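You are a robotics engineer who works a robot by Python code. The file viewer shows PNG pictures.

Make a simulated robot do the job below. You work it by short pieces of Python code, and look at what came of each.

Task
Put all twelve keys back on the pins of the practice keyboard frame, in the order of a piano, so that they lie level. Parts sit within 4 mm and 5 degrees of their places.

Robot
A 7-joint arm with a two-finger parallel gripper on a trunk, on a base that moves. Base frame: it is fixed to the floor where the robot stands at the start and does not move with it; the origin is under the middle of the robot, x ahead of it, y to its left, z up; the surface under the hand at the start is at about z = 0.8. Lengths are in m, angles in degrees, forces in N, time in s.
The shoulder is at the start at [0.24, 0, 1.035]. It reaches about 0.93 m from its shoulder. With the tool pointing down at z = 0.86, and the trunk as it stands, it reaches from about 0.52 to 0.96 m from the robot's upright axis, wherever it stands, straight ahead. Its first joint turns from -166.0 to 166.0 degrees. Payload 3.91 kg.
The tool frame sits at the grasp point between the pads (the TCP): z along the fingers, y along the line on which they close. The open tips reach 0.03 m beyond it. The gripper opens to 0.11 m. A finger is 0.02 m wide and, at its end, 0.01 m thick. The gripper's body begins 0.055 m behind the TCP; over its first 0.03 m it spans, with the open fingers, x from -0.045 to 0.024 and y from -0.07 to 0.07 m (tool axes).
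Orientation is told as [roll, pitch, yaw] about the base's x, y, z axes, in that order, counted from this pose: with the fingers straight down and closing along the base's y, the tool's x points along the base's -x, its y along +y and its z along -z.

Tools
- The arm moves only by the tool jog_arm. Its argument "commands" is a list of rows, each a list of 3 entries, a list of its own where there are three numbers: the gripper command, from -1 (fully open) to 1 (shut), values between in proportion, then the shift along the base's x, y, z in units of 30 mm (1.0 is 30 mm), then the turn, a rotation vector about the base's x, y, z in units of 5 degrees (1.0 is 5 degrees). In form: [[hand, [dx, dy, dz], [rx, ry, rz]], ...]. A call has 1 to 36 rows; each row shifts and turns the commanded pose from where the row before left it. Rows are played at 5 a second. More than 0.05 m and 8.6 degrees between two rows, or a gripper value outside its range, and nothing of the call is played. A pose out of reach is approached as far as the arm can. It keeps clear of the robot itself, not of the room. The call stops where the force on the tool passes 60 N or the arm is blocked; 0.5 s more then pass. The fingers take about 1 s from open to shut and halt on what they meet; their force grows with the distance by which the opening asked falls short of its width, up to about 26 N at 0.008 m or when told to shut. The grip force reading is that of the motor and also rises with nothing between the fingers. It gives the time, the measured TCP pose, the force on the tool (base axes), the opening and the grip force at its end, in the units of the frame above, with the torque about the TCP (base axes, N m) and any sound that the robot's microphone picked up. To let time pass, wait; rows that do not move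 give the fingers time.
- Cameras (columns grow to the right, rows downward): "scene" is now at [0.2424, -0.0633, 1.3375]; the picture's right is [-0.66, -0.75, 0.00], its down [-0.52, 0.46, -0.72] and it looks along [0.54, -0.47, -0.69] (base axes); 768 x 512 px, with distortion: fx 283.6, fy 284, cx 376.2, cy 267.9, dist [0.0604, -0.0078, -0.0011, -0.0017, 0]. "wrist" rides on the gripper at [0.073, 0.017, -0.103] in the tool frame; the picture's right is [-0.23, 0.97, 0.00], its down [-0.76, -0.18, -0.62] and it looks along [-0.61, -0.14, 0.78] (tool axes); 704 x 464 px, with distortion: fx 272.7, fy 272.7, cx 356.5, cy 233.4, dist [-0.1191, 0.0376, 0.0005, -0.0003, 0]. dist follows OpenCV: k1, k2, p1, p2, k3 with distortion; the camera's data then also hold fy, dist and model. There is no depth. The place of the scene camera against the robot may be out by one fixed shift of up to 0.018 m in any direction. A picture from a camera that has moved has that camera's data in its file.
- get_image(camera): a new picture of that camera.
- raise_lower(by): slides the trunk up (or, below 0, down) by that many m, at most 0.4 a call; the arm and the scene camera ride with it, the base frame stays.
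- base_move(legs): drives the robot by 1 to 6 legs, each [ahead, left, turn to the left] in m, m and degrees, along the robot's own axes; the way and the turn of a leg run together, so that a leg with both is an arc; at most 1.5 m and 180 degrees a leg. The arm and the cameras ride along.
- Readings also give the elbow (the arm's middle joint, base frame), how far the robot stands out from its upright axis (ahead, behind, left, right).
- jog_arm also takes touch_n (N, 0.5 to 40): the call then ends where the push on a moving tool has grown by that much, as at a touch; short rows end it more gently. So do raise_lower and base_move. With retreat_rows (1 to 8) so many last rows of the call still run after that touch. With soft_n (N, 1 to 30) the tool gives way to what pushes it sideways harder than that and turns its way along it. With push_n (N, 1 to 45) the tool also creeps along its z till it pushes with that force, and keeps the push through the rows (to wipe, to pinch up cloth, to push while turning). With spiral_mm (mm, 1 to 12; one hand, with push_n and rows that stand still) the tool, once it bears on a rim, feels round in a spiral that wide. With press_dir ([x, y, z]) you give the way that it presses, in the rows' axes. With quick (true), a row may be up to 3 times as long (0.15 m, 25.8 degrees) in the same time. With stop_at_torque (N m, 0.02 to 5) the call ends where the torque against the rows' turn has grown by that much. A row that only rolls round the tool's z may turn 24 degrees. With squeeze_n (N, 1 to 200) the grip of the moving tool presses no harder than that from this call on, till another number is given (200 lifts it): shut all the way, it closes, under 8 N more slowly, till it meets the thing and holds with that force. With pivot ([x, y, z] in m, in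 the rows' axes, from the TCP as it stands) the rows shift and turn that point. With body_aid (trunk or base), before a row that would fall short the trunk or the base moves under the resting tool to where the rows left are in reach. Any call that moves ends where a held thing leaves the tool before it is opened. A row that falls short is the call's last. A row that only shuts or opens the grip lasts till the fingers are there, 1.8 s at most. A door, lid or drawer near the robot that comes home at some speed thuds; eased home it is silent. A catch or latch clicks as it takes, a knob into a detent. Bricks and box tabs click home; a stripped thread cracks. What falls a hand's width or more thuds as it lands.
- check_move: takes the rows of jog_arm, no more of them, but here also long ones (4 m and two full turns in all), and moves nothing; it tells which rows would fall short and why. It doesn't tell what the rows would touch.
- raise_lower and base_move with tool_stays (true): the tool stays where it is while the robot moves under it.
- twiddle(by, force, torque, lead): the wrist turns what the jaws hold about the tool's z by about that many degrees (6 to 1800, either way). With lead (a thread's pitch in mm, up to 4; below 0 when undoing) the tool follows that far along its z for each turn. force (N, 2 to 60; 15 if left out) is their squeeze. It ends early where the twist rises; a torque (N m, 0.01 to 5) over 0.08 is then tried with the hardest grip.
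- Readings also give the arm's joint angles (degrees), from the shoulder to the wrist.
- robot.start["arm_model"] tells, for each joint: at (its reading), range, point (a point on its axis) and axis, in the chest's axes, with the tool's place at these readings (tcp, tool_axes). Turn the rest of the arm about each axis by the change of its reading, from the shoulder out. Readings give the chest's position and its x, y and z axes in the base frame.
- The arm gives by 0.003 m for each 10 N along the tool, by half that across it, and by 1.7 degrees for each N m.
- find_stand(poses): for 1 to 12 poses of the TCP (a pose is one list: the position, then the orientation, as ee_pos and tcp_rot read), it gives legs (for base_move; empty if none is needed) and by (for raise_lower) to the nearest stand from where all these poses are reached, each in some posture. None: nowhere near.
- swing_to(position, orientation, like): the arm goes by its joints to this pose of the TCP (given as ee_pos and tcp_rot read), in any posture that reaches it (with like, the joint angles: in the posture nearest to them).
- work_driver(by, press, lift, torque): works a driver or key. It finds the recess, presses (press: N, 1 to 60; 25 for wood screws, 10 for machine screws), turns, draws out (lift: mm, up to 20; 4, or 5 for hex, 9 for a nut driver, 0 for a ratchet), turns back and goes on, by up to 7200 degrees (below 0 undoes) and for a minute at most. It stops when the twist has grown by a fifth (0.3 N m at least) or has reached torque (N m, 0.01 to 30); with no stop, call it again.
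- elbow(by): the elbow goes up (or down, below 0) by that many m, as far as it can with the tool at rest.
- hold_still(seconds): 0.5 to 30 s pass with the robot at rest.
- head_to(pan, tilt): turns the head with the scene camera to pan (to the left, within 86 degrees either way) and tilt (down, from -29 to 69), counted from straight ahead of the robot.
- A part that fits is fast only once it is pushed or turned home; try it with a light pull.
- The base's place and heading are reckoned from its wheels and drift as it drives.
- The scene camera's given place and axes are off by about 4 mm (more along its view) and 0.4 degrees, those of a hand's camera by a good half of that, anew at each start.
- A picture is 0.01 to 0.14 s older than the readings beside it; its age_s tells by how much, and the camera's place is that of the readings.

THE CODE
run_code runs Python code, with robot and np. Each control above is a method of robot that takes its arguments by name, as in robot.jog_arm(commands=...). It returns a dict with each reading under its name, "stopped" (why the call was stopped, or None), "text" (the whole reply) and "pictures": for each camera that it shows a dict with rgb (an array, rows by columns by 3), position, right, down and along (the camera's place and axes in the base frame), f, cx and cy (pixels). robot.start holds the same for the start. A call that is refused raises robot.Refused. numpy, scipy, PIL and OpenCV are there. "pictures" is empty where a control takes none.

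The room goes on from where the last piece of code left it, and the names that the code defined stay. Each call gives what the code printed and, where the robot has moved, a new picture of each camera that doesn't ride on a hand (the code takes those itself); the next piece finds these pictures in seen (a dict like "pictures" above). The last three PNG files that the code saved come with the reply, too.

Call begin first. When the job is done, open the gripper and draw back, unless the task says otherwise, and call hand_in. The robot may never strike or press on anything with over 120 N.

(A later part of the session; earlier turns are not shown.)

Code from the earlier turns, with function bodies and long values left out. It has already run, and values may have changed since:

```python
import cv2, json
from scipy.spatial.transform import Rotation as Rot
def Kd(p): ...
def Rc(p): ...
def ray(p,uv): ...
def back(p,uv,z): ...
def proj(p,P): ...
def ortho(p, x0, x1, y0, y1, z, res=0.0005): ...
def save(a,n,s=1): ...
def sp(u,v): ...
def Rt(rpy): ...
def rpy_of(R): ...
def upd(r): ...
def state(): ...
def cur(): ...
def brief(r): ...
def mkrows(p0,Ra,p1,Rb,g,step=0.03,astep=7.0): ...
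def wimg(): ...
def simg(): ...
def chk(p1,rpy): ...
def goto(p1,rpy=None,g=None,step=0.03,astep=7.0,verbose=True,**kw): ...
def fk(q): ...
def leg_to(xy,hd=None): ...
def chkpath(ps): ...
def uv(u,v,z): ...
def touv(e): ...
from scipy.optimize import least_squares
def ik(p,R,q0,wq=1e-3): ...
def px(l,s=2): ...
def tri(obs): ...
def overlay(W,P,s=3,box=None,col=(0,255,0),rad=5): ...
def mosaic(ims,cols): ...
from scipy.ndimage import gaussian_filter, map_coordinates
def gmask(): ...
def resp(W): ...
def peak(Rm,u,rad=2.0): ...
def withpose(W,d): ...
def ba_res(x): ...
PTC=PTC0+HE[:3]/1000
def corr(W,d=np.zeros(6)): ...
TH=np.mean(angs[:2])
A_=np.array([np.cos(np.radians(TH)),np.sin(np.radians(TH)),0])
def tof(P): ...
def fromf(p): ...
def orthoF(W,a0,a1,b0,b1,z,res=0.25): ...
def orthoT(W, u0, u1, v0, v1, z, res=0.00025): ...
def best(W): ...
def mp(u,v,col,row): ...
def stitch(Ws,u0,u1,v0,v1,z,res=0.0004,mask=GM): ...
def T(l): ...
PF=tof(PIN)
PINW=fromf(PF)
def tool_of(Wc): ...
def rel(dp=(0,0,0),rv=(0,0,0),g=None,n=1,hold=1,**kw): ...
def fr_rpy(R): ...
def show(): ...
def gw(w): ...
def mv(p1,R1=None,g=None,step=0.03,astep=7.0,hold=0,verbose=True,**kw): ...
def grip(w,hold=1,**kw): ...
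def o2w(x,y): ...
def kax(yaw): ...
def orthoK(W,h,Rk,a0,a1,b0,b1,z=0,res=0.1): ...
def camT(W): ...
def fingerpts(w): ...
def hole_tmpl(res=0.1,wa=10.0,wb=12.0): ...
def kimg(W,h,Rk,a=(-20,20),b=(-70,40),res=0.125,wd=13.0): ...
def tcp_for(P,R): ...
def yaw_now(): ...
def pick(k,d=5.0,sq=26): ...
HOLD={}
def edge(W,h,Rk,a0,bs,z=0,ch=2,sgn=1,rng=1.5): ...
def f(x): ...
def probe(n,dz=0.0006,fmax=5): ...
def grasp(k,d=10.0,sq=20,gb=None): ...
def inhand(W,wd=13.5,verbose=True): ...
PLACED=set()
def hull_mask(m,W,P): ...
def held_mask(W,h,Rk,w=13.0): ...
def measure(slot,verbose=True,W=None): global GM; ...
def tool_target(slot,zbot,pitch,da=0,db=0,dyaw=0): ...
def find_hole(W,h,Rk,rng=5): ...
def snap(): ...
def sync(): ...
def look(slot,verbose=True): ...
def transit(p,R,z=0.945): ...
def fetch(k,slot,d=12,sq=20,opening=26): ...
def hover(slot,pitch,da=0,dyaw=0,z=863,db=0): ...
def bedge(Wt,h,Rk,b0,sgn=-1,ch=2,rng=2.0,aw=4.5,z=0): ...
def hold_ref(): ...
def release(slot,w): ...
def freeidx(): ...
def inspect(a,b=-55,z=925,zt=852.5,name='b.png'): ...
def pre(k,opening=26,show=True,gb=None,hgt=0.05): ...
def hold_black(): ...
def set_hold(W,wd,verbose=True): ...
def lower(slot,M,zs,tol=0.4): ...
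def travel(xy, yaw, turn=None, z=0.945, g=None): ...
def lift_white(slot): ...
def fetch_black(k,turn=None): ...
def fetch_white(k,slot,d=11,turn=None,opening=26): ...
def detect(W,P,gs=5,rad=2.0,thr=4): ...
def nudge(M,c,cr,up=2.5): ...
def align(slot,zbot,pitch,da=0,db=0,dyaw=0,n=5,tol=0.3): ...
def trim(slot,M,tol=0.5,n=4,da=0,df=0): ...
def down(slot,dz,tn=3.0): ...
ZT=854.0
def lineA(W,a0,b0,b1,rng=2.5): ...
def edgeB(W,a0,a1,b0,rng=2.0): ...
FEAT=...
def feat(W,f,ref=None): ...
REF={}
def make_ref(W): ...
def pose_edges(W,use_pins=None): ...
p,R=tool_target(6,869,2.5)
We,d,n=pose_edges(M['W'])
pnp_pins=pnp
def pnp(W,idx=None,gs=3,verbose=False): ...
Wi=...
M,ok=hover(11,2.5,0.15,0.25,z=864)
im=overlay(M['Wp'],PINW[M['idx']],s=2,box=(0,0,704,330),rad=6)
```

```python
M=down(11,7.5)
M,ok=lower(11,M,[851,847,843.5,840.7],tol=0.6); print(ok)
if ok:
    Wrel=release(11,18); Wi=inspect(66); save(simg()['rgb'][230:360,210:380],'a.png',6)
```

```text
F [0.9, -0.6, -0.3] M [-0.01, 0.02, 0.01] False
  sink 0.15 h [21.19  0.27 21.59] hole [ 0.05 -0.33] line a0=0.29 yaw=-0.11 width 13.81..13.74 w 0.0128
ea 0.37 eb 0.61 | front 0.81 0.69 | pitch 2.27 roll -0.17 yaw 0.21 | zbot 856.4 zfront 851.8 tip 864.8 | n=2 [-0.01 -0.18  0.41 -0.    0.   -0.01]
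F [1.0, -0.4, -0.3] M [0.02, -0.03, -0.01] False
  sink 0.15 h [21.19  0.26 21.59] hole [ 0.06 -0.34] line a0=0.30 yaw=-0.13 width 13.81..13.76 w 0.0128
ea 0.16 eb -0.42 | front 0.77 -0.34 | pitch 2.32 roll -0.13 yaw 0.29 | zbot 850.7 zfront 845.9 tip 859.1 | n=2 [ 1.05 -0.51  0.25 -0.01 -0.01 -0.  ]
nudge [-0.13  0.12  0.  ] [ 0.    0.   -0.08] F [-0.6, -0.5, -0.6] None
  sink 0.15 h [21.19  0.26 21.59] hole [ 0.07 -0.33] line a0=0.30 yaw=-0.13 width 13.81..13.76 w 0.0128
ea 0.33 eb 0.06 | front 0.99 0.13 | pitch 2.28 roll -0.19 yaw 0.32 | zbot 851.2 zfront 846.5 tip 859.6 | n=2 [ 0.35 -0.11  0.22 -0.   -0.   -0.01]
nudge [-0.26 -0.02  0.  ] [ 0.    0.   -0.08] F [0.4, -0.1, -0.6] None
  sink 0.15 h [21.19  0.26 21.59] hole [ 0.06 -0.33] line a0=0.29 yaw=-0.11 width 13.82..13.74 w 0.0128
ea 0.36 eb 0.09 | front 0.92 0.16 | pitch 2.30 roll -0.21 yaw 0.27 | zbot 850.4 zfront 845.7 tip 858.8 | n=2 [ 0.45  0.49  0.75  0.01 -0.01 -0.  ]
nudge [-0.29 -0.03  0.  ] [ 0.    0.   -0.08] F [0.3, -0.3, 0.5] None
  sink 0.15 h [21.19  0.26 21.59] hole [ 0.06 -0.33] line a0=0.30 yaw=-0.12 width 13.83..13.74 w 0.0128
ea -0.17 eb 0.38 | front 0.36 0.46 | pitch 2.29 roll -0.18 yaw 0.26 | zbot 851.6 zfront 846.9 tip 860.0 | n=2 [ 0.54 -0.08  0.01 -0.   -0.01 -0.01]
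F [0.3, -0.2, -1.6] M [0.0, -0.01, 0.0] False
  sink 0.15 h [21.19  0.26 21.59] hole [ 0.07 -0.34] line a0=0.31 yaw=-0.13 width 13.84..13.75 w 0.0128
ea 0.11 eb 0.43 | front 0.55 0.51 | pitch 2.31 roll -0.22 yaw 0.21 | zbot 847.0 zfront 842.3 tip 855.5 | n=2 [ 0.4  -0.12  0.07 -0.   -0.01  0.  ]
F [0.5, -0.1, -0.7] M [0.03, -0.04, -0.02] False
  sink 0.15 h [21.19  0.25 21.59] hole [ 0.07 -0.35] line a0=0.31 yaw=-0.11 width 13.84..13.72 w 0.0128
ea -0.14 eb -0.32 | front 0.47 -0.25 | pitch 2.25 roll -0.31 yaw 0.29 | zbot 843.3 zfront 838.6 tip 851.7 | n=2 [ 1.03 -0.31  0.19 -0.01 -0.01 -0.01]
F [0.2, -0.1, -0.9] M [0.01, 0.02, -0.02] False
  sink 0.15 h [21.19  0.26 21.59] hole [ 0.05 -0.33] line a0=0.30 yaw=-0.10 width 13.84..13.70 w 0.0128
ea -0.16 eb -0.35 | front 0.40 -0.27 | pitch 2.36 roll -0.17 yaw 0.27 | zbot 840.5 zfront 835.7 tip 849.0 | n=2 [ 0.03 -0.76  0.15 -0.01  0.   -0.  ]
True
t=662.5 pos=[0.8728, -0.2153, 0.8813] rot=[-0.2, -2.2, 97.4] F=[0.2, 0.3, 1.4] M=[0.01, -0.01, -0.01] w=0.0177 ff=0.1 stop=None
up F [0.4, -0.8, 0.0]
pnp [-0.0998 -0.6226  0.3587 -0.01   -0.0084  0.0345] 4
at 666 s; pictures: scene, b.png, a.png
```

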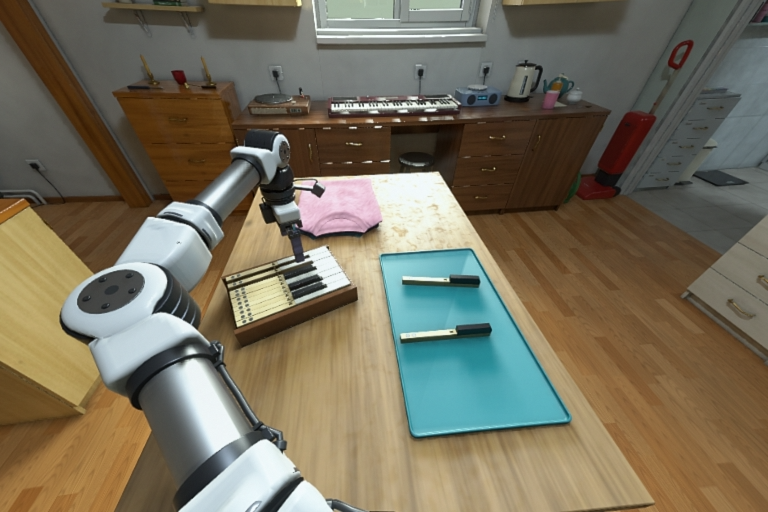

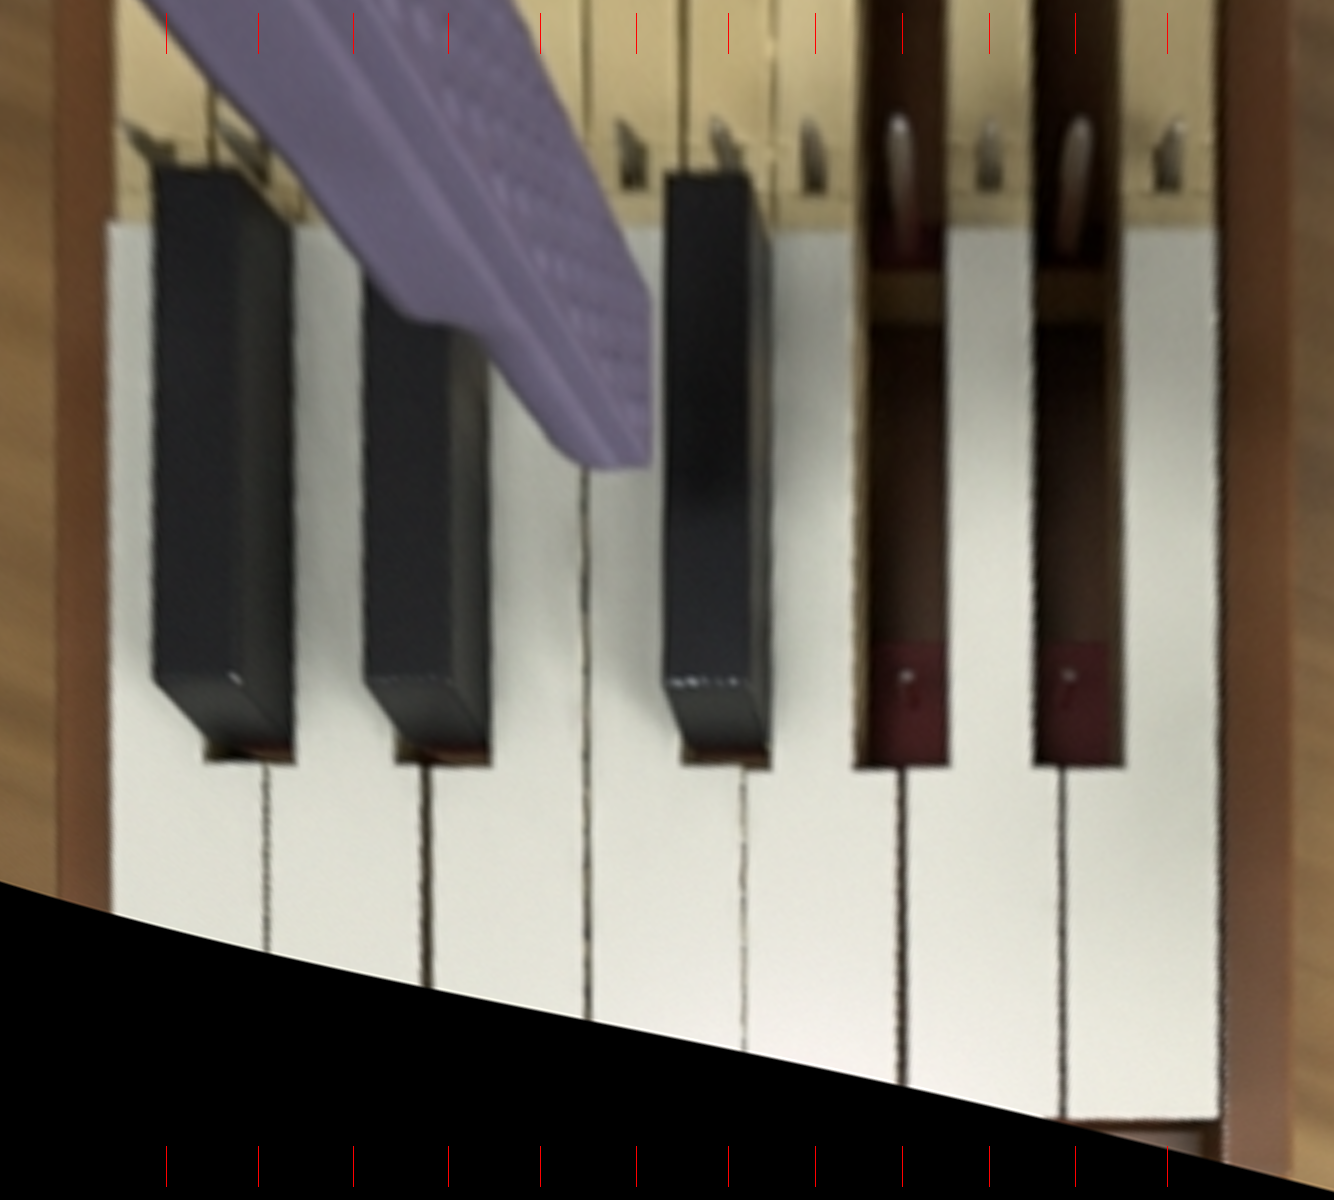

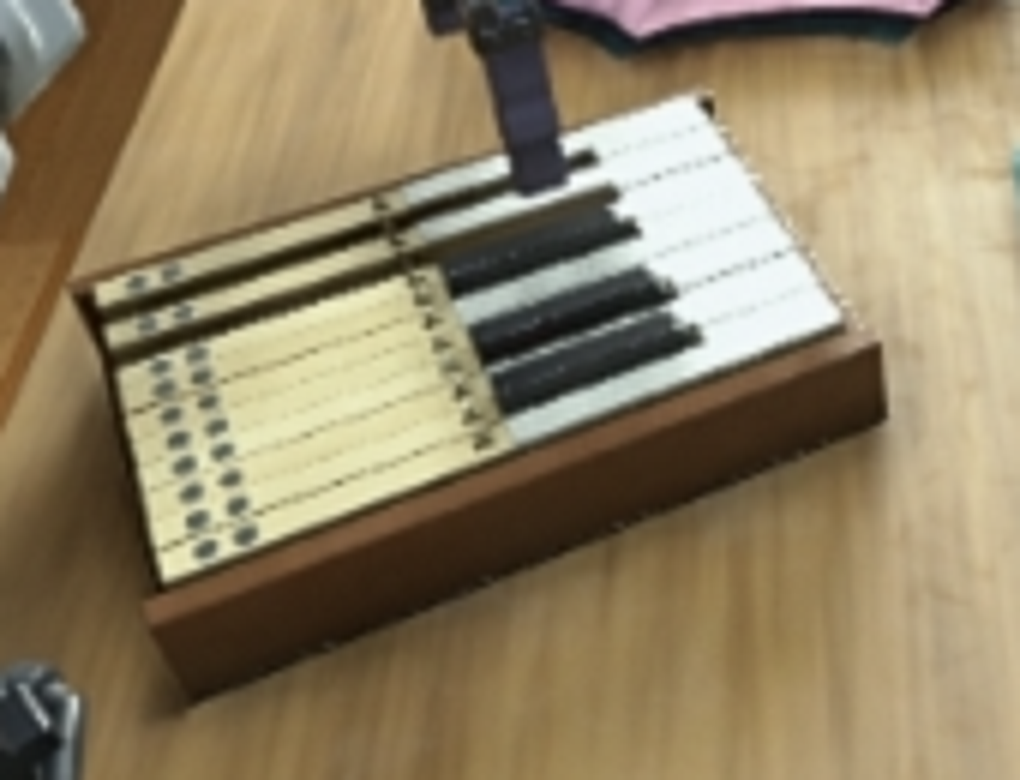

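```python
make_ref(Wi)
fetch_black(4); HOLD['active']=True
M,ok=hover(8,2.5,0,0,db=0.3)
im=overlay(M['Wp'],PINW[M['idx']],s=2,box=(0,0,704,330),rad=6); save(im,'a.png')
```

```text
ref {0: np.float64(-11.55), 1: np.float64(11.75), 2: np.float64(35.3), 3: np.float64(59.15), 4: np.float64(11.85), 5: np.float64(35.35), 6: np.float64(59.15), 7: np.float64(-11.55), 8: np.float64(-11.75), 10: np.float64(-90.1), 11: np.float64(-90.7), 12: np.float64(-90.45), 13: np.float64(-90.3), 14: np.float64(-90.55)}
q [-36.3, 99.3, 77.8, 117.6, 76.1, 96.3, 5.5]
hole [-0.25 -0.61] 0.987 q [-36.6  94.9  85.2 119.8  83.2  91.6   5.6]
off [ 1.21 -0.98  0.14] [ 0.03 -0.16  0.42]
t=676.4 pos=[0.5438, -0.5836, 0.8545] rot=[0.0, 0.0, 74.2] F=[0.9, 0.5, -0.3] M=[0.04, 0.0, -0.01] w=0.0112 ff=20.8 stop=None
depth -1.07 [ 0.1777 -0.0295 74.2652]
  black front -80.40 (162) back -8.65 (70)
  black front -80.40 (162) back -8.70 (69) far edge 6.21..6.35 (29) w 0.0112
  black front -80.40 (169) back -8.70 (69) far edge 6.16..6.33 (28) w 0.0112
  black front -80.65 (14) back -8.75 (96) far edge 6.09..6.05 (146) w 0.0112
ea -0.01 eb 2.27 | front -0.29 2.34 | pitch 2.44 roll 0.33 yaw -0.21 | zbot 868.5 zfront 865.4 tip 886.4 | n=14 [ 0.8  -0.35  0.05 -0.   -0.01 -0.  ]
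nudge [ 0.01 -1.67 -4.65] [0. 0. 0.] F [0.2, -0.1, 0.1] None
  black front -80.60 (12) back -8.75 (91) far edge 6.11..6.04 (139) w 0.0112
ea -0.92 eb 0.38 | front -1.29 0.45 | pitch 2.47 roll 0.30 yaw -0.28 | zbot 864.7 zfront 861.6 tip 882.7 | n=14 [ 0.17  0.68  0.48  0.01 -0.    0.01]
nudge [ 0.78 -0.07 -1.44] [0. 0. 0.] F [-0.8, -0.3, -0.9] None
  black front -80.60 (13) back -8.75 (92) far edge 6.09..6.05 (138) w 0.0112
ea -0.09 eb -0.16 | front -0.33 -0.09 | pitch 2.50 roll 0.36 yaw -0.18 | zbot 863.3 zfront 860.1 tip 881.2 | n=14 [ 1.    0.33  0.82  0.   -0.01  0.  ]
aligned True
at 689 s; pictures: scene, pre.png, a.png
```

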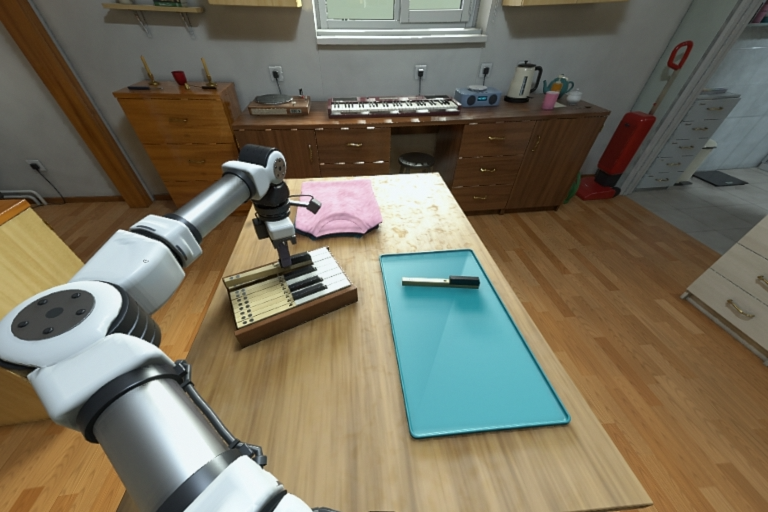

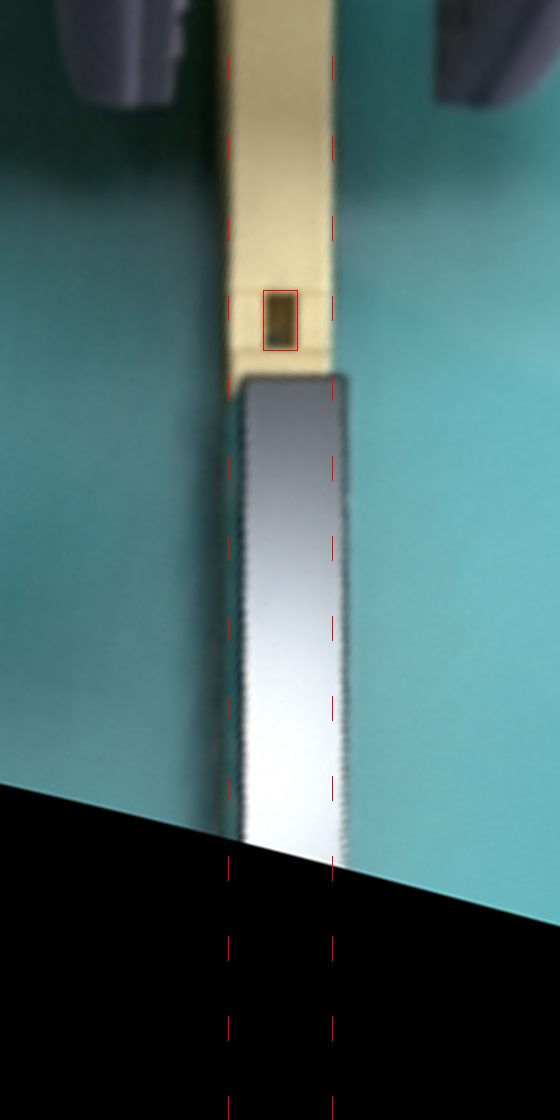

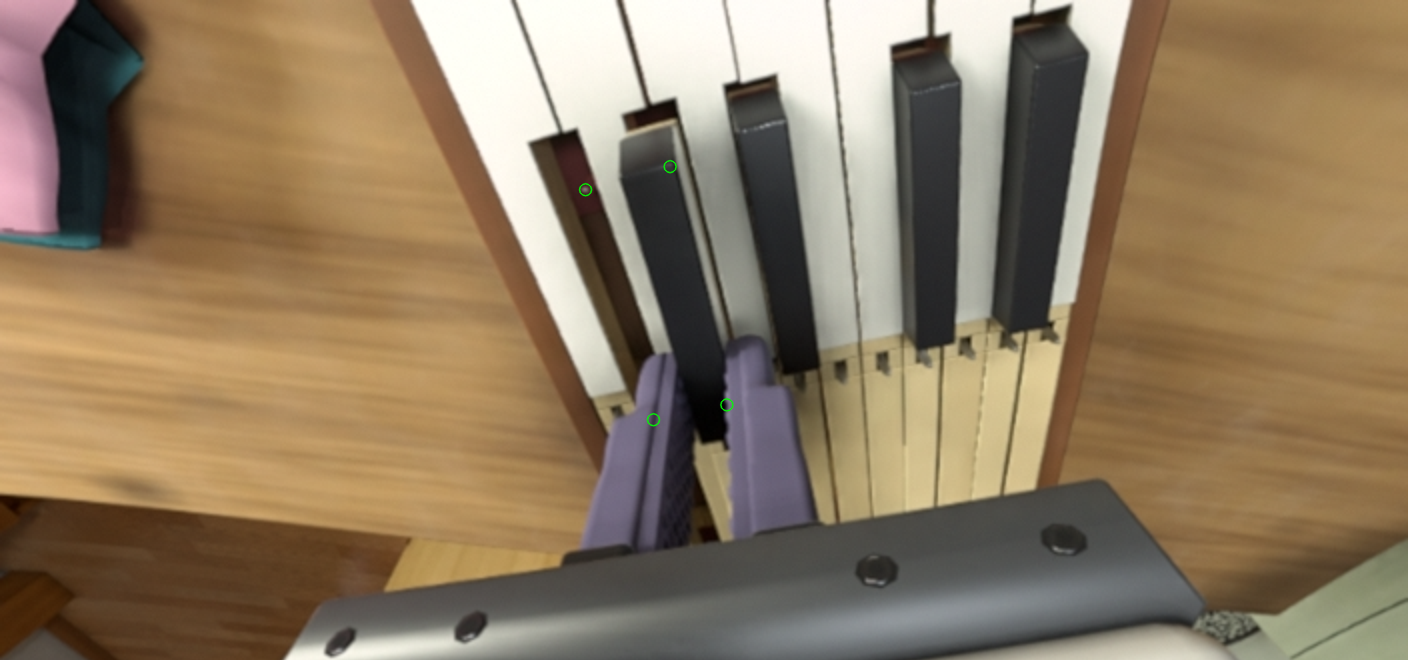

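```python
M,ok=lower(8,M,[857,851,845.5,841,837.7],tol=0.55); print(ok)
if ok:
    Wrel=release(8,16.8); HOLD['active']=False; Wi=inspect(70); save(simg()['rgb'][230:360,210:380],'a.png',6)
    We,d,n=pose_edges(snap()); print('edges vs pins',tof(We['position'])-tof(Wi['position']),n)
```

```text
F [0.6, 0.2, -0.4] M [-0.04, -0.01, 0.0] False
  black front -80.60 (11) back -8.75 (93) far edge 6.09..6.05 (140) w 0.0112
ea 0.15 eb -0.11 | front -0.23 -0.04 | pitch 2.50 roll 0.28 yaw -0.30 | zbot 856.5 zfront 853.3 tip 874.4 | n=14 [ 0.05 -0.58 -0.09 -0.01 -0.    0.  ]
F [-0.6, 0.2, -1.1] M [-0.04, 0.04, 0.01] False
  black front -80.55 (8) back -8.75 (89) far edge 6.11..6.06 (134) w 0.0112
ea 0.18 eb -0.21 | front -0.13 -0.15 | pitch 2.47 roll 0.32 yaw -0.24 | zbot 851.0 zfront 847.8 tip 868.9 | n=14 [ 0.35 -0.53  0.41 -0.01 -0.    0.  ]
F [-0.7, -0.5, 0.5] M [-0.06, -0.01, -0.01] False
  black front -80.55 (6) back -8.75 (85) far edge 6.11..6.07 (126) w 0.0112
ea 0.02 eb 0.08 | front -0.44 0.16 | pitch 2.57 roll 0.18 yaw -0.36 | zbot 846.5 zfront 843.3 tip 864.4 | n=14 [-0.07 -0.93  0.75 -0.01  0.    0.01]
F [0.5, 0.5, -0.5] M [-0.01, -0.03, 0.01] False
  black front -80.55 (5) back -8.70 (75) far edge 6.12..6.05 (121) w 0.0112
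ea 0.17 eb -0.12 | front -0.10 -0.05 | pitch 2.41 roll 0.32 yaw -0.20 | zbot 839.9 zfront 836.9 tip 857.9 | n=14 [-0.16 -0.55  0.97 -0.    0.    0.  ]
F [0.9, 0.6, -1.5] M [-0.02, -0.05, 0.06] False
  black front -83.25 (7) back -8.75 (74) far edge 6.11..6.08 (124) w 0.0112
ea 0.12 eb 0.15 | front -0.10 0.22 | pitch 2.47 roll 0.20 yaw -0.17 | zbot 837.8 zfront 834.6 tip 855.8 | n=14 [-0.15 -0.22  1.1  -0.    0.    0.  ]
True
t=696.8 pos=[0.8392, -0.2657, 0.8858] rot=[0.3, -2.5, 96.9] F=[0.1, 0.3, 0.9] M=[0.06, 0.0, 0.02] w=0.0162 ff=0.1 stop=None
up F [0.2, 0.6, -1.1]
pnp [ 0.0021 -0.1524  0.414  -0.0015  0.0004 -0.0012] 2
edges vs pins [ 0.2416  0.1436 -0.7573] 14
at 700 s; pictures: scene, b.png, a.png
```

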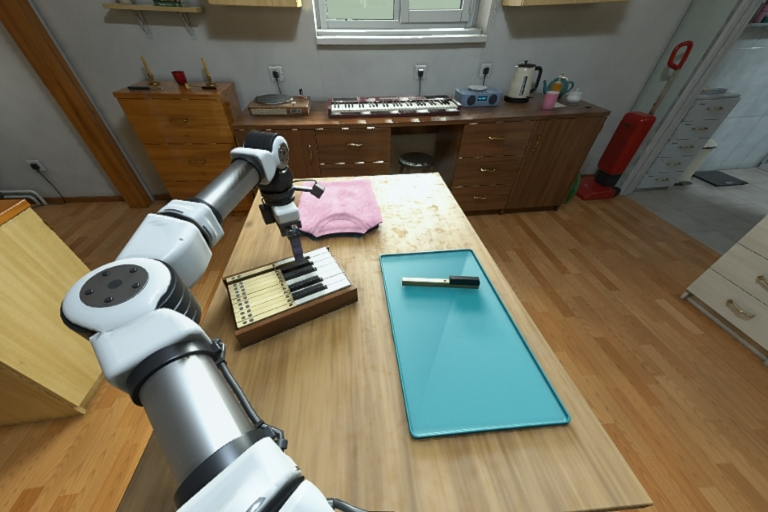

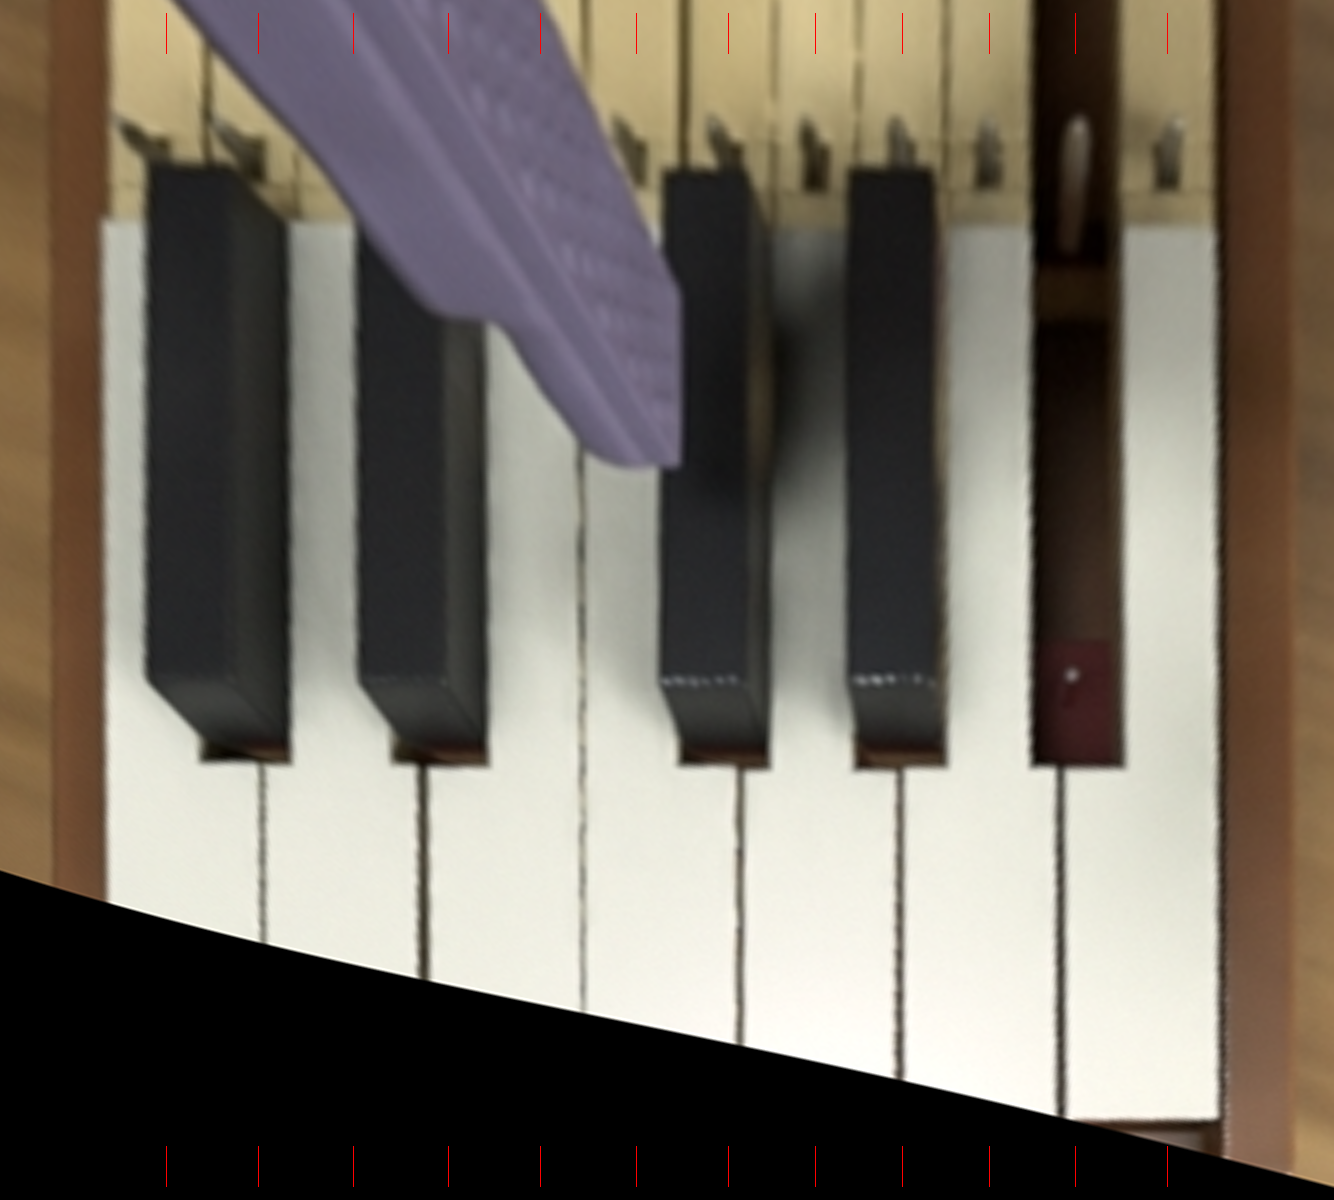

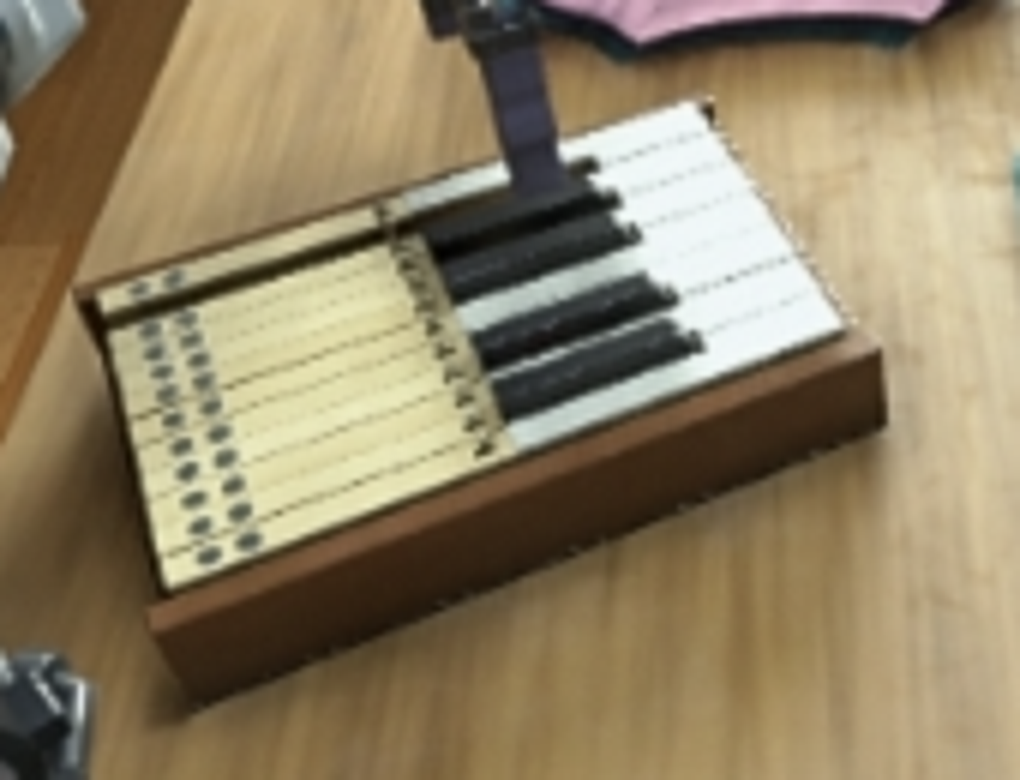

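```python
make_ref(withpose(Wi,np.array([0,0.1,-0.6,0,0,0])))
fetch_black(8); HOLD['active']=True
M,ok=hover(10,2.7,0,0.1,db=0.3)
im=overlay(M['Wp'],PINW[M['idx']],s=2,box=(0,0,704,330),rad=6); save(im,'a.png')
```

```text
ref {0: np.float64(-11.95), 1: np.float64(11.5), 2: np.float64(35.15), 3: np.float64(58.95), 4: np.float64(11.5), 5: np.float64(35.15), 6: np.float64(58.9), 7: np.float64(-11.9), 8: np.float64(-12.05), 10: np.float64(-90.15), 11: np.float64(-90.85), 12: np.float64(-90.4), 13: np.float64(-90.25), 14: np.float64(-90.5)}
q [-21.2, 100.2, 84.9, 81.3, 80.7, 96.7, 36.6]
hole [-0.89  0.64] 0.984 q [-21.9  95.6  89.   83.8  84.6  91.7  35.7]
off [ 1.34 -0.3   0.26] [-0.18 -0.06 -0.21]
t=709.7 pos=[0.6825, -0.6543, 0.8546] rot=[-0.5, 0.3, 64.5] F=[-0.3, -0.2, 0.1] M=[-0.02, 0.02, 0.02] w=0.0115 ff=21.1 stop=None
depth -2.21 [-0.5208  0.3396 64.5545]
  black front -81.30 (144) back -9.50 (71)
  black front -81.30 (141) back -9.65 (68) far edge 6.46..5.65 (12) w 0.0115
  black front -81.30 (151) back -9.55 (71) far edge 6.34..5.73 (13) w 0.0115
  black front -81.50 (12) back -9.55 (98) far edge 6.09..6.07 (148) w 0.0115
ea -1.41 eb 0.52 | front -1.05 0.63 | pitch 3.08 roll -0.27 yaw 0.27 | zbot 868.6 zfront 864.7 tip 887.5 | n=12 [ 0.58 -0.85  0.74 -0.01 -0.    0.  ]
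nudge [ 1.2  -0.19 -4.76] [0. 0. 0.] F [-0.8, -0.2, -0.8] None
  black front -81.50 (13) back -9.55 (107) far edge 6.09..6.07 (158) w 0.0115
ea -0.17 eb 0.18 | front 0.12 0.28 | pitch 2.99 roll -0.27 yaw 0.22 | zbot 864.1 zfront 860.3 tip 883.0 | n=12 [ 0.42 -0.11  0.18 -0.   -0.    0.  ]
aligned True
at 721 s; pictures: scene, pre.png, a.png
```

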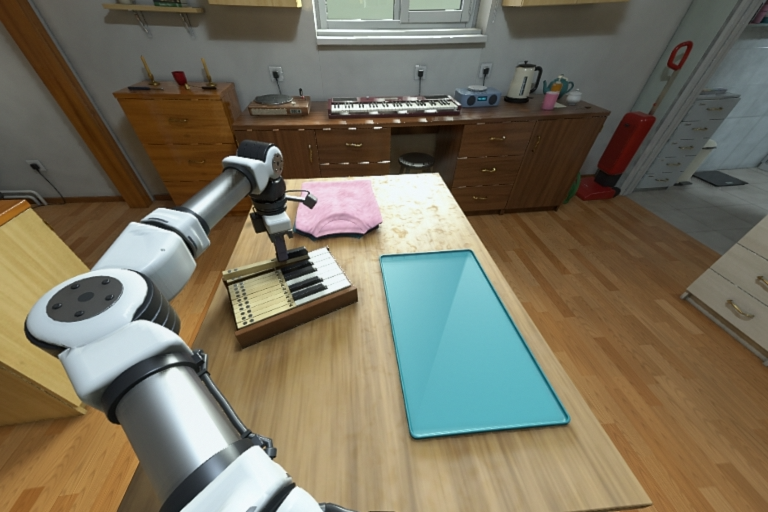

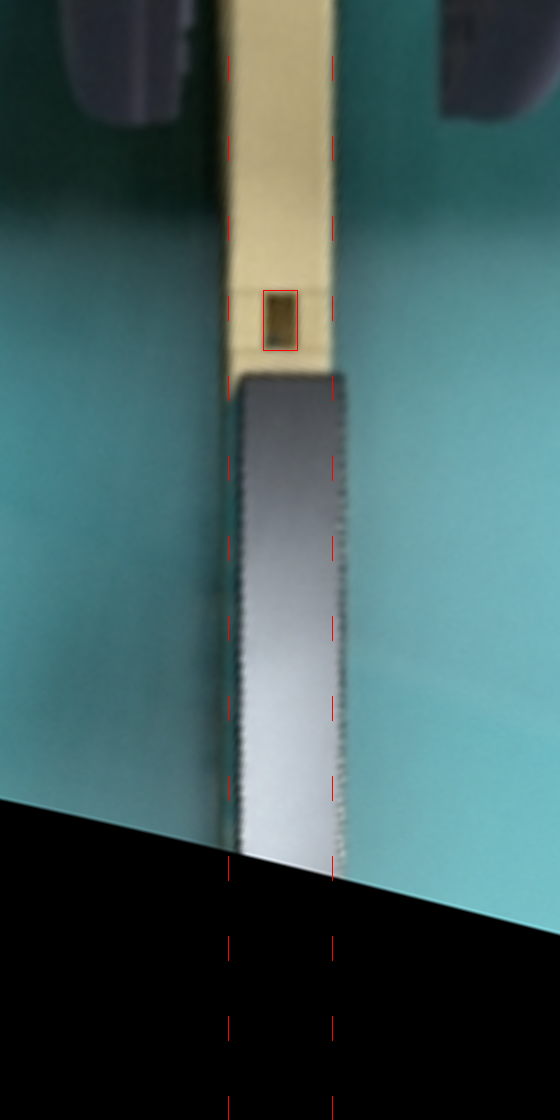

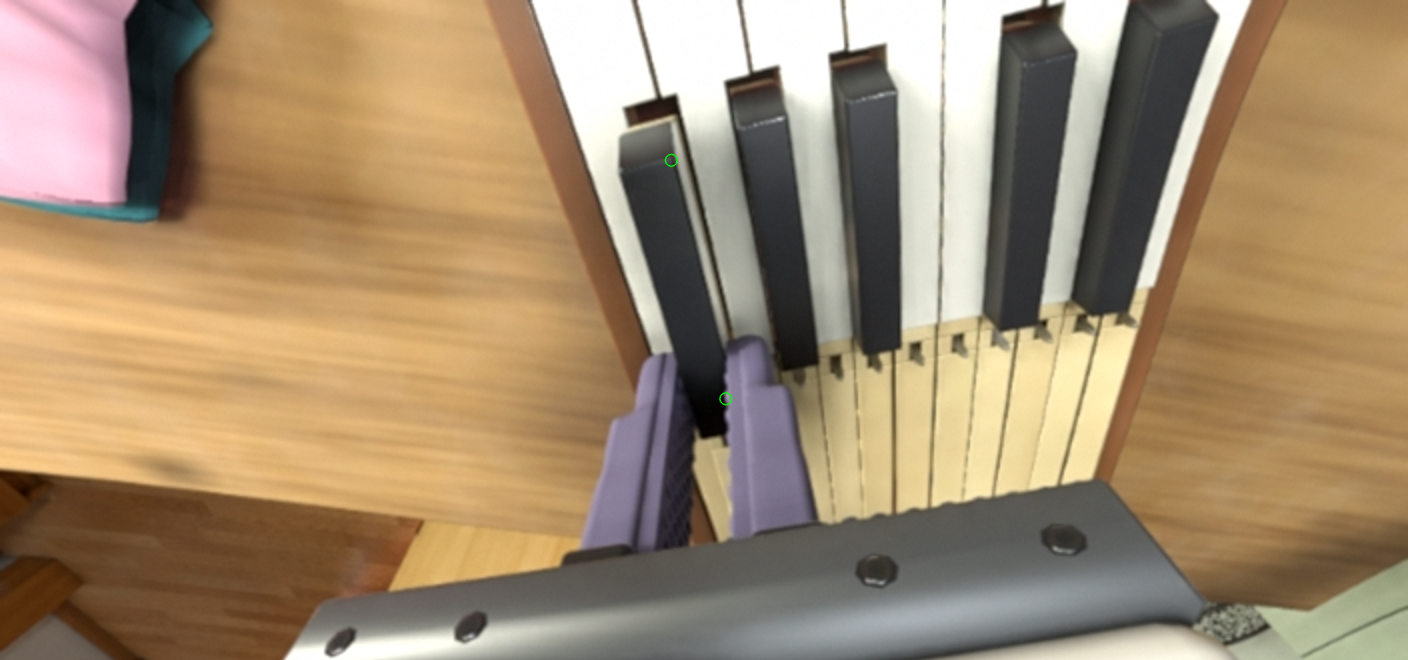

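```python
M,ok=lower(10,M,[857,851,845.5,841,836.8],tol=0.55); print(ok)
if ok:
    Wrel=release(10,17); Wi=inspect(19,b=-75,z=950,zt=854); save(simg()['rgb'][230:360,210:380],'a.png',6); save(Wi['rgb'][:330],'c.png',2)
```

```text
F [-0.6, 0.5, -0.8] M [-0.02, -0.05, 0.04] False
  black front -81.45 (8) back -9.60 (95) far edge 6.08..6.04 (139) w 0.0115
ea 0.06 eb -0.07 | front 0.29 0.03 | pitch 3.00 roll -0.31 yaw 0.17 | zbot 857.3 zfront 853.5 tip 876.2 | n=12 [ 0.3  -0.13  1.22  0.   -0.    0.01]
F [0.5, -0.3, -0.9] M [-0.02, -0.05, -0.03] False
  black front -81.40 (6) back -9.55 (104) far edge 6.08..6.05 (148) w 0.0115
ea 0.10 eb 0.65 | front 0.29 0.74 | pitch 2.99 roll -0.23 yaw 0.14 | zbot 850.6 zfront 846.8 tip 869.5 | n=12 [-0.14 -1.16  0.41 -0.01  0.    0.01]
F [0.3, -0.7, -0.6] M [-0.02, 0.03, 0.0] False
  black front -81.40 (5) back -9.55 (108) far edge 6.08..6.05 (151) w 0.0114
ea -0.03 eb 0.65 | front 0.33 0.75 | pitch 3.01 roll -0.23 yaw 0.27 | zbot 844.8 zfront 841.0 tip 863.7 | n=12 [-0.07  0.03  0.25  0.    0.    0.  ]
F [1.0, 0.3, -0.2] M [-0.02, -0.03, -0.03] False
  black front -81.45 (5) back -9.75 (84) far edge 6.08..6.04 (135) w 0.0114
ea 0.05 eb -0.14 | front 0.18 -0.04 | pitch 2.92 roll -0.35 yaw 0.09 | zbot 841.1 zfront 837.3 tip 860.0 | n=12 [ 0.59  0.18  0.69  0.   -0.    0.01]
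F [0.9, -0.4, -1.2] M [-0.01, -0.01, -0.01] False
  black front -81.50 (5) back -9.75 (76) far edge 6.06..6.04 (127) w 0.0114
ea -0.05 eb -0.20 | front 0.20 -0.10 | pitch 2.99 roll -0.25 yaw 0.19 | zbot 837.2 zfront 833.4 tip 856.1 | n=12 [ 0.14  0.09  0.33  0.   -0.    0.01]
True
t=728.7 pos=[0.8646, -0.2627, 0.888] rot=[-0.2, -2.8, 97.2] F=[-0.3, -0.6, -0.7] M=[0.01, 0.03, 0.04] w=0.0175 ff=0.1 stop=None
up F [0.1, 0.1, -0.6]
pnp [-0.0213 -0.2534  0.8688 -0.0003 -0.0016  0.0062] 14
at 732 s; pictures: scene, b.png, a.png, c.png
```

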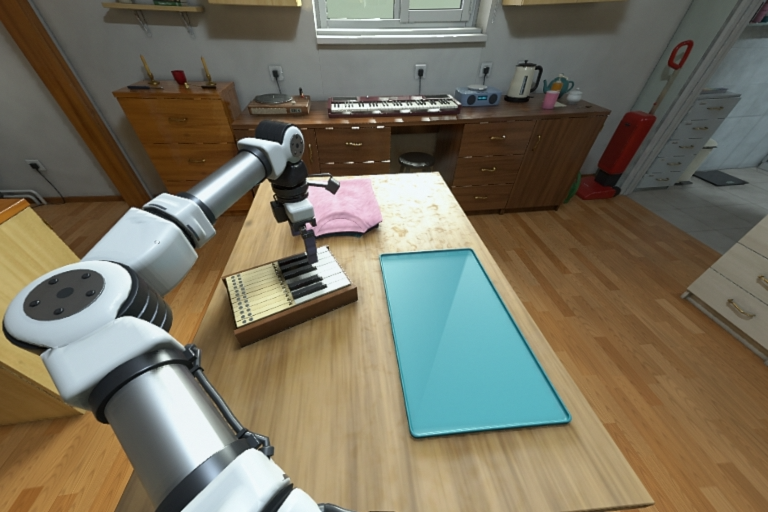

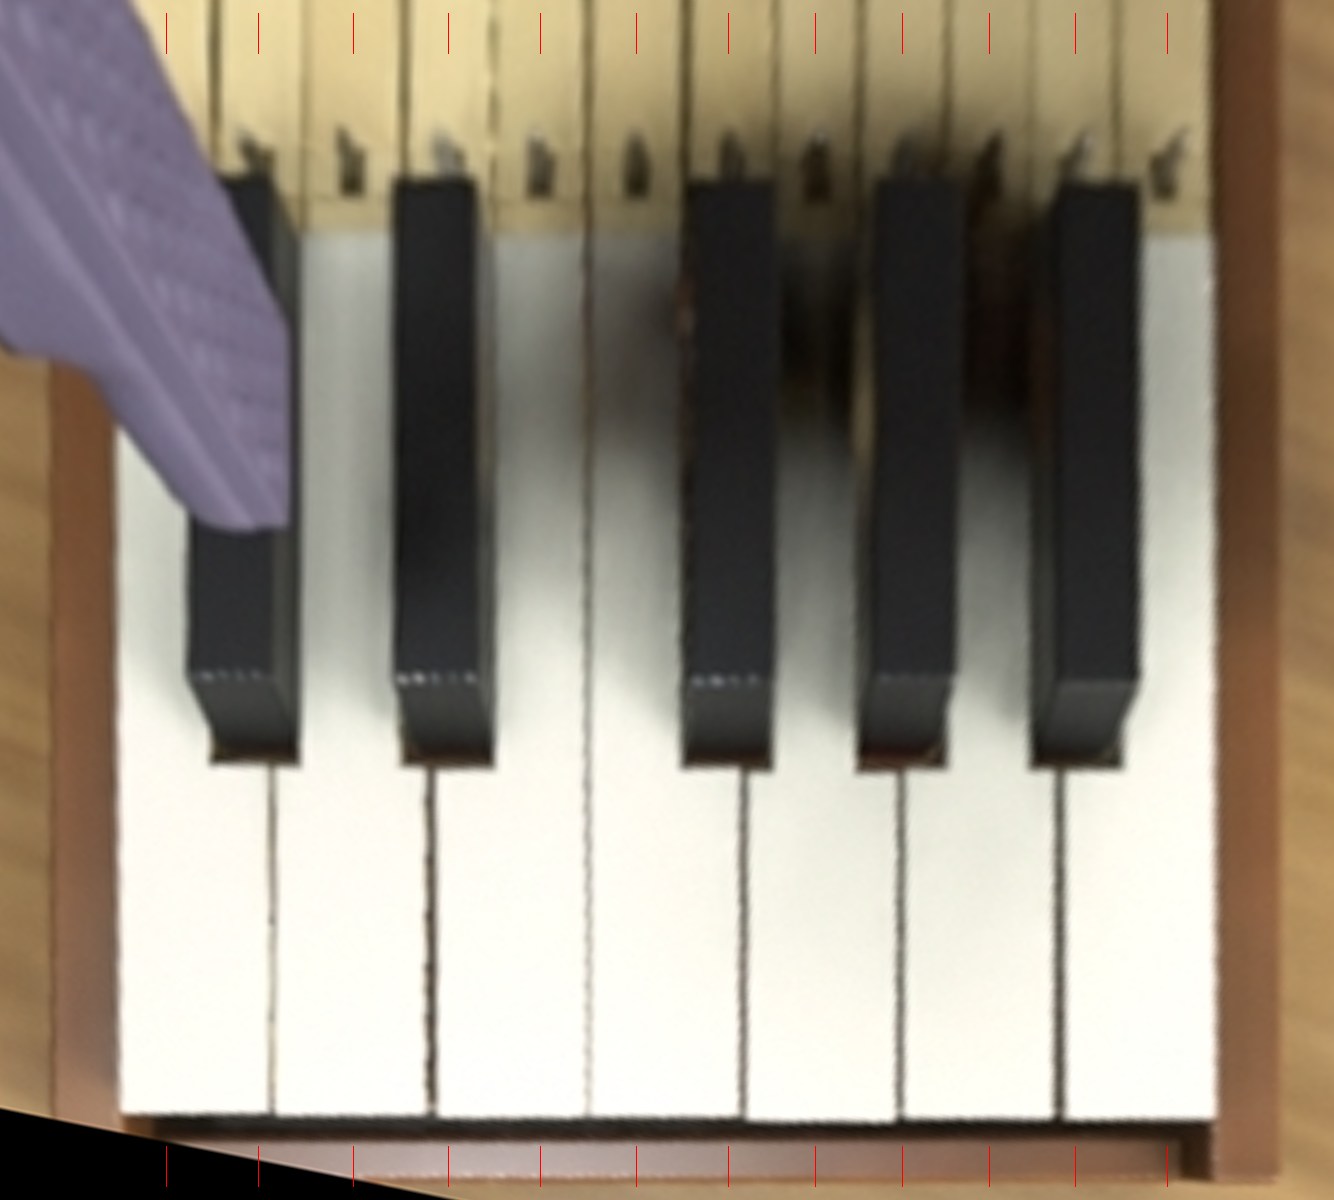

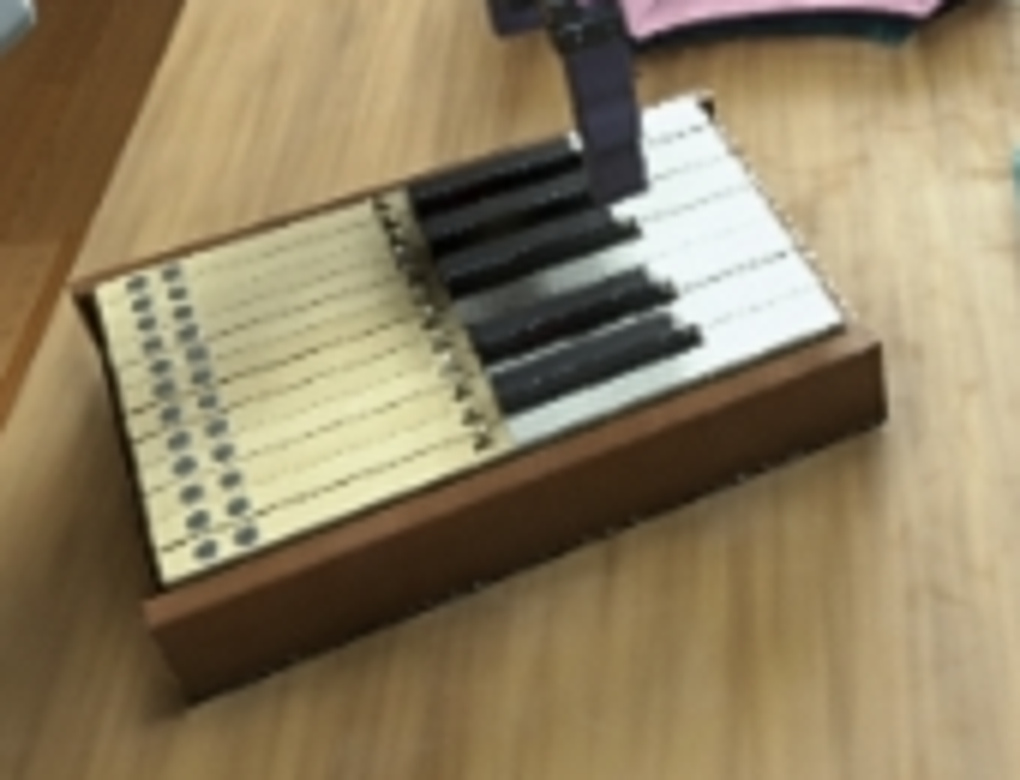

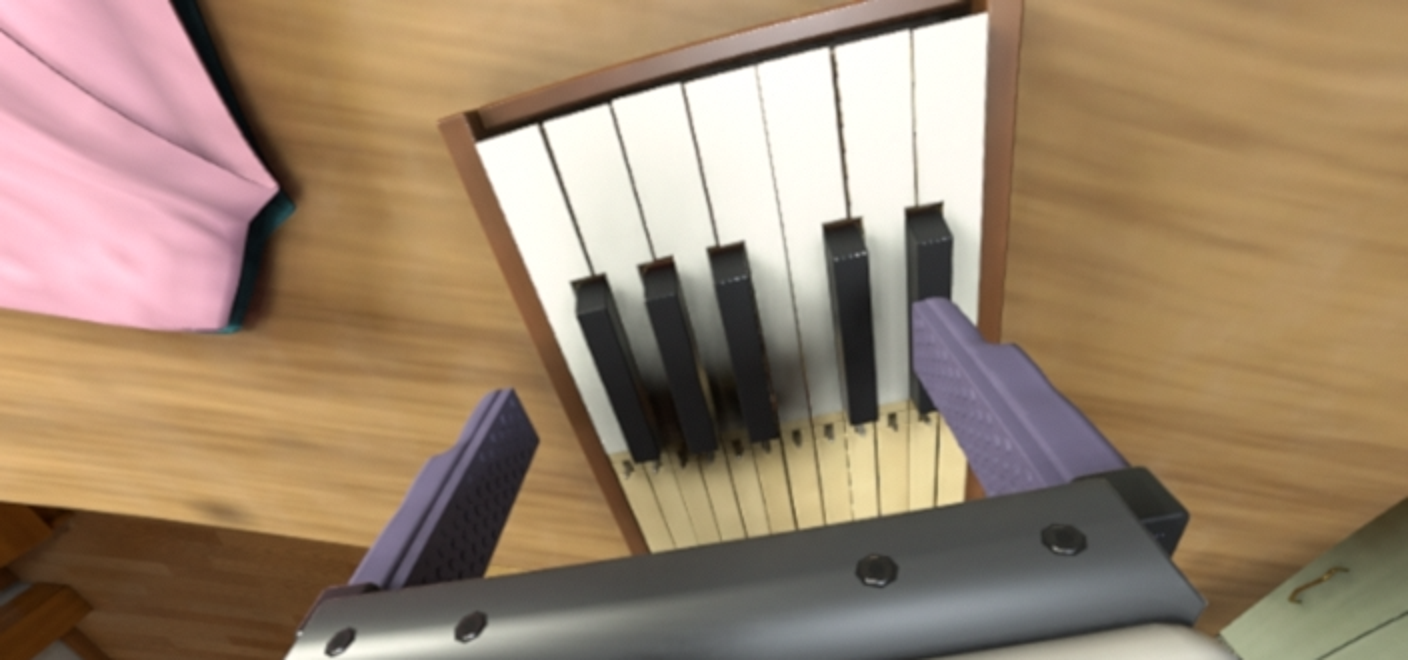

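```python
HOLD['active']=False
mv(fromf([19,-150,960]),verbose=False)
Rv=Rot.from_rotvec(A_*np.radians(35)).as_matrix()@Rt([0,0,90+TH]); pc=fromf([0,-325,950]); P=pc-Rv@PTC; print(tof(P),Rv[:,2])
r=mv(P+[0,0,0.04],Rv,verbose=False); r=mv(P,Rv,hold=3,touch_n=5)
WFr=best(snap())
def elev(W,b,a0,a1,z0,z1,res=0.125):
    a=np.arange(a0,a1,res); z=np.arange(z1,z0,-res); Zm,Am=np.meshgrid(z,a,indexing='ij')
    u=proj(W,fromf(np.c_[Am.ravel(),np.full(Am.size,b),Zm.ravel()])).reshape(Am.shape+(2,)).astype(np.float32)
    return cv2.remap(W['rgb'],u[...,0],u[...,1],cv2.INTER_CUBIC)
ef=elev(WFr,-142,-100,100,825,925); save(ef,'a.png')
r=mv(P+[0,0,0.07],verbose=False); r=mv(fromf([0,-100,980]),[0,0,90+TH],verbose=False)
travel(fromf([-19,130,0]),270+TH,turn=+1,z=0.98)
Rv=Rot.from_rotvec(-A_*np.radians(22)).as_matrix()@Rt([0,0,270+TH]); pc=fromf([0,265,985]); P=pc-Rv@PTC; print(tof(P))
r=mv(P+[0,0,0.04],Rv,verbose=False); r=mv(P,Rv,hold=3,touch_n=5)
WBk=best(snap()); eb_=elev(WBk,110,-100,100,825,925); save(eb_,'b.png')
def topedge(o,a,z0=850,z1=858,ch=2):
    x=int((a+100)/0.125); pr=o[:,x-25:x+25,ch].astype(float).mean(1); g=-np.gradient(gaussian_filter(pr,3)); i0,i1=int((925-z1)/.125),int((925-z0)/.125)
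    return round(925-(i0+g[i0:i1].argmax())*0.125,1)
print('front tops',[topedge(ef,a) for a in PF[12:19,0]])
print('back tops',[topedge(eb_,a) for a in PF[:12,0]])
```

```text
[  18.7011 -206.1454  907.6488] [-0.0706  0.5692 -0.8192]
t=737.2 pos=[0.8454, -0.4467, 0.9082] rot=[0.2, -35.0, 96.9] F=[-0.6, -0.7, 0.1] M=[0.0, -0.02, -0.02] w=0.1101 ff=0.1 stop=None
q [-78.7, 112.2, 90.9, 88.0, 67.5, 89.7, -123.3]
[-18.7011 158.7186 916.9978]
t=750.7 pos=[0.762, -0.0879, 0.9158] rot=[0.2, -22.1, -83.0] F=[-0.2, -0.6, -0.1] M=[-0.02, 0.06, -0.01] w=0.1101 ff=0.1 stop=None
front tops [np.float64(855.6), np.float64(855.4), np.float64(855.4), np.float64(855.6), np.float64(855.2), np.float64(855.4), np.float64(855.4)]
back tops [np.float64(852.2), np.float64(852.2), np.float64(852.5), np.float64(852.6), np.float64(852.9), np.float64(852.8), np.float64(852.9), np.float64(853.4), np.float64(852.6), np.float64(852.9), np.float64(855.5), np.float64(853.1)]
at 751 s; pictures: scene, a.png, b.png
```

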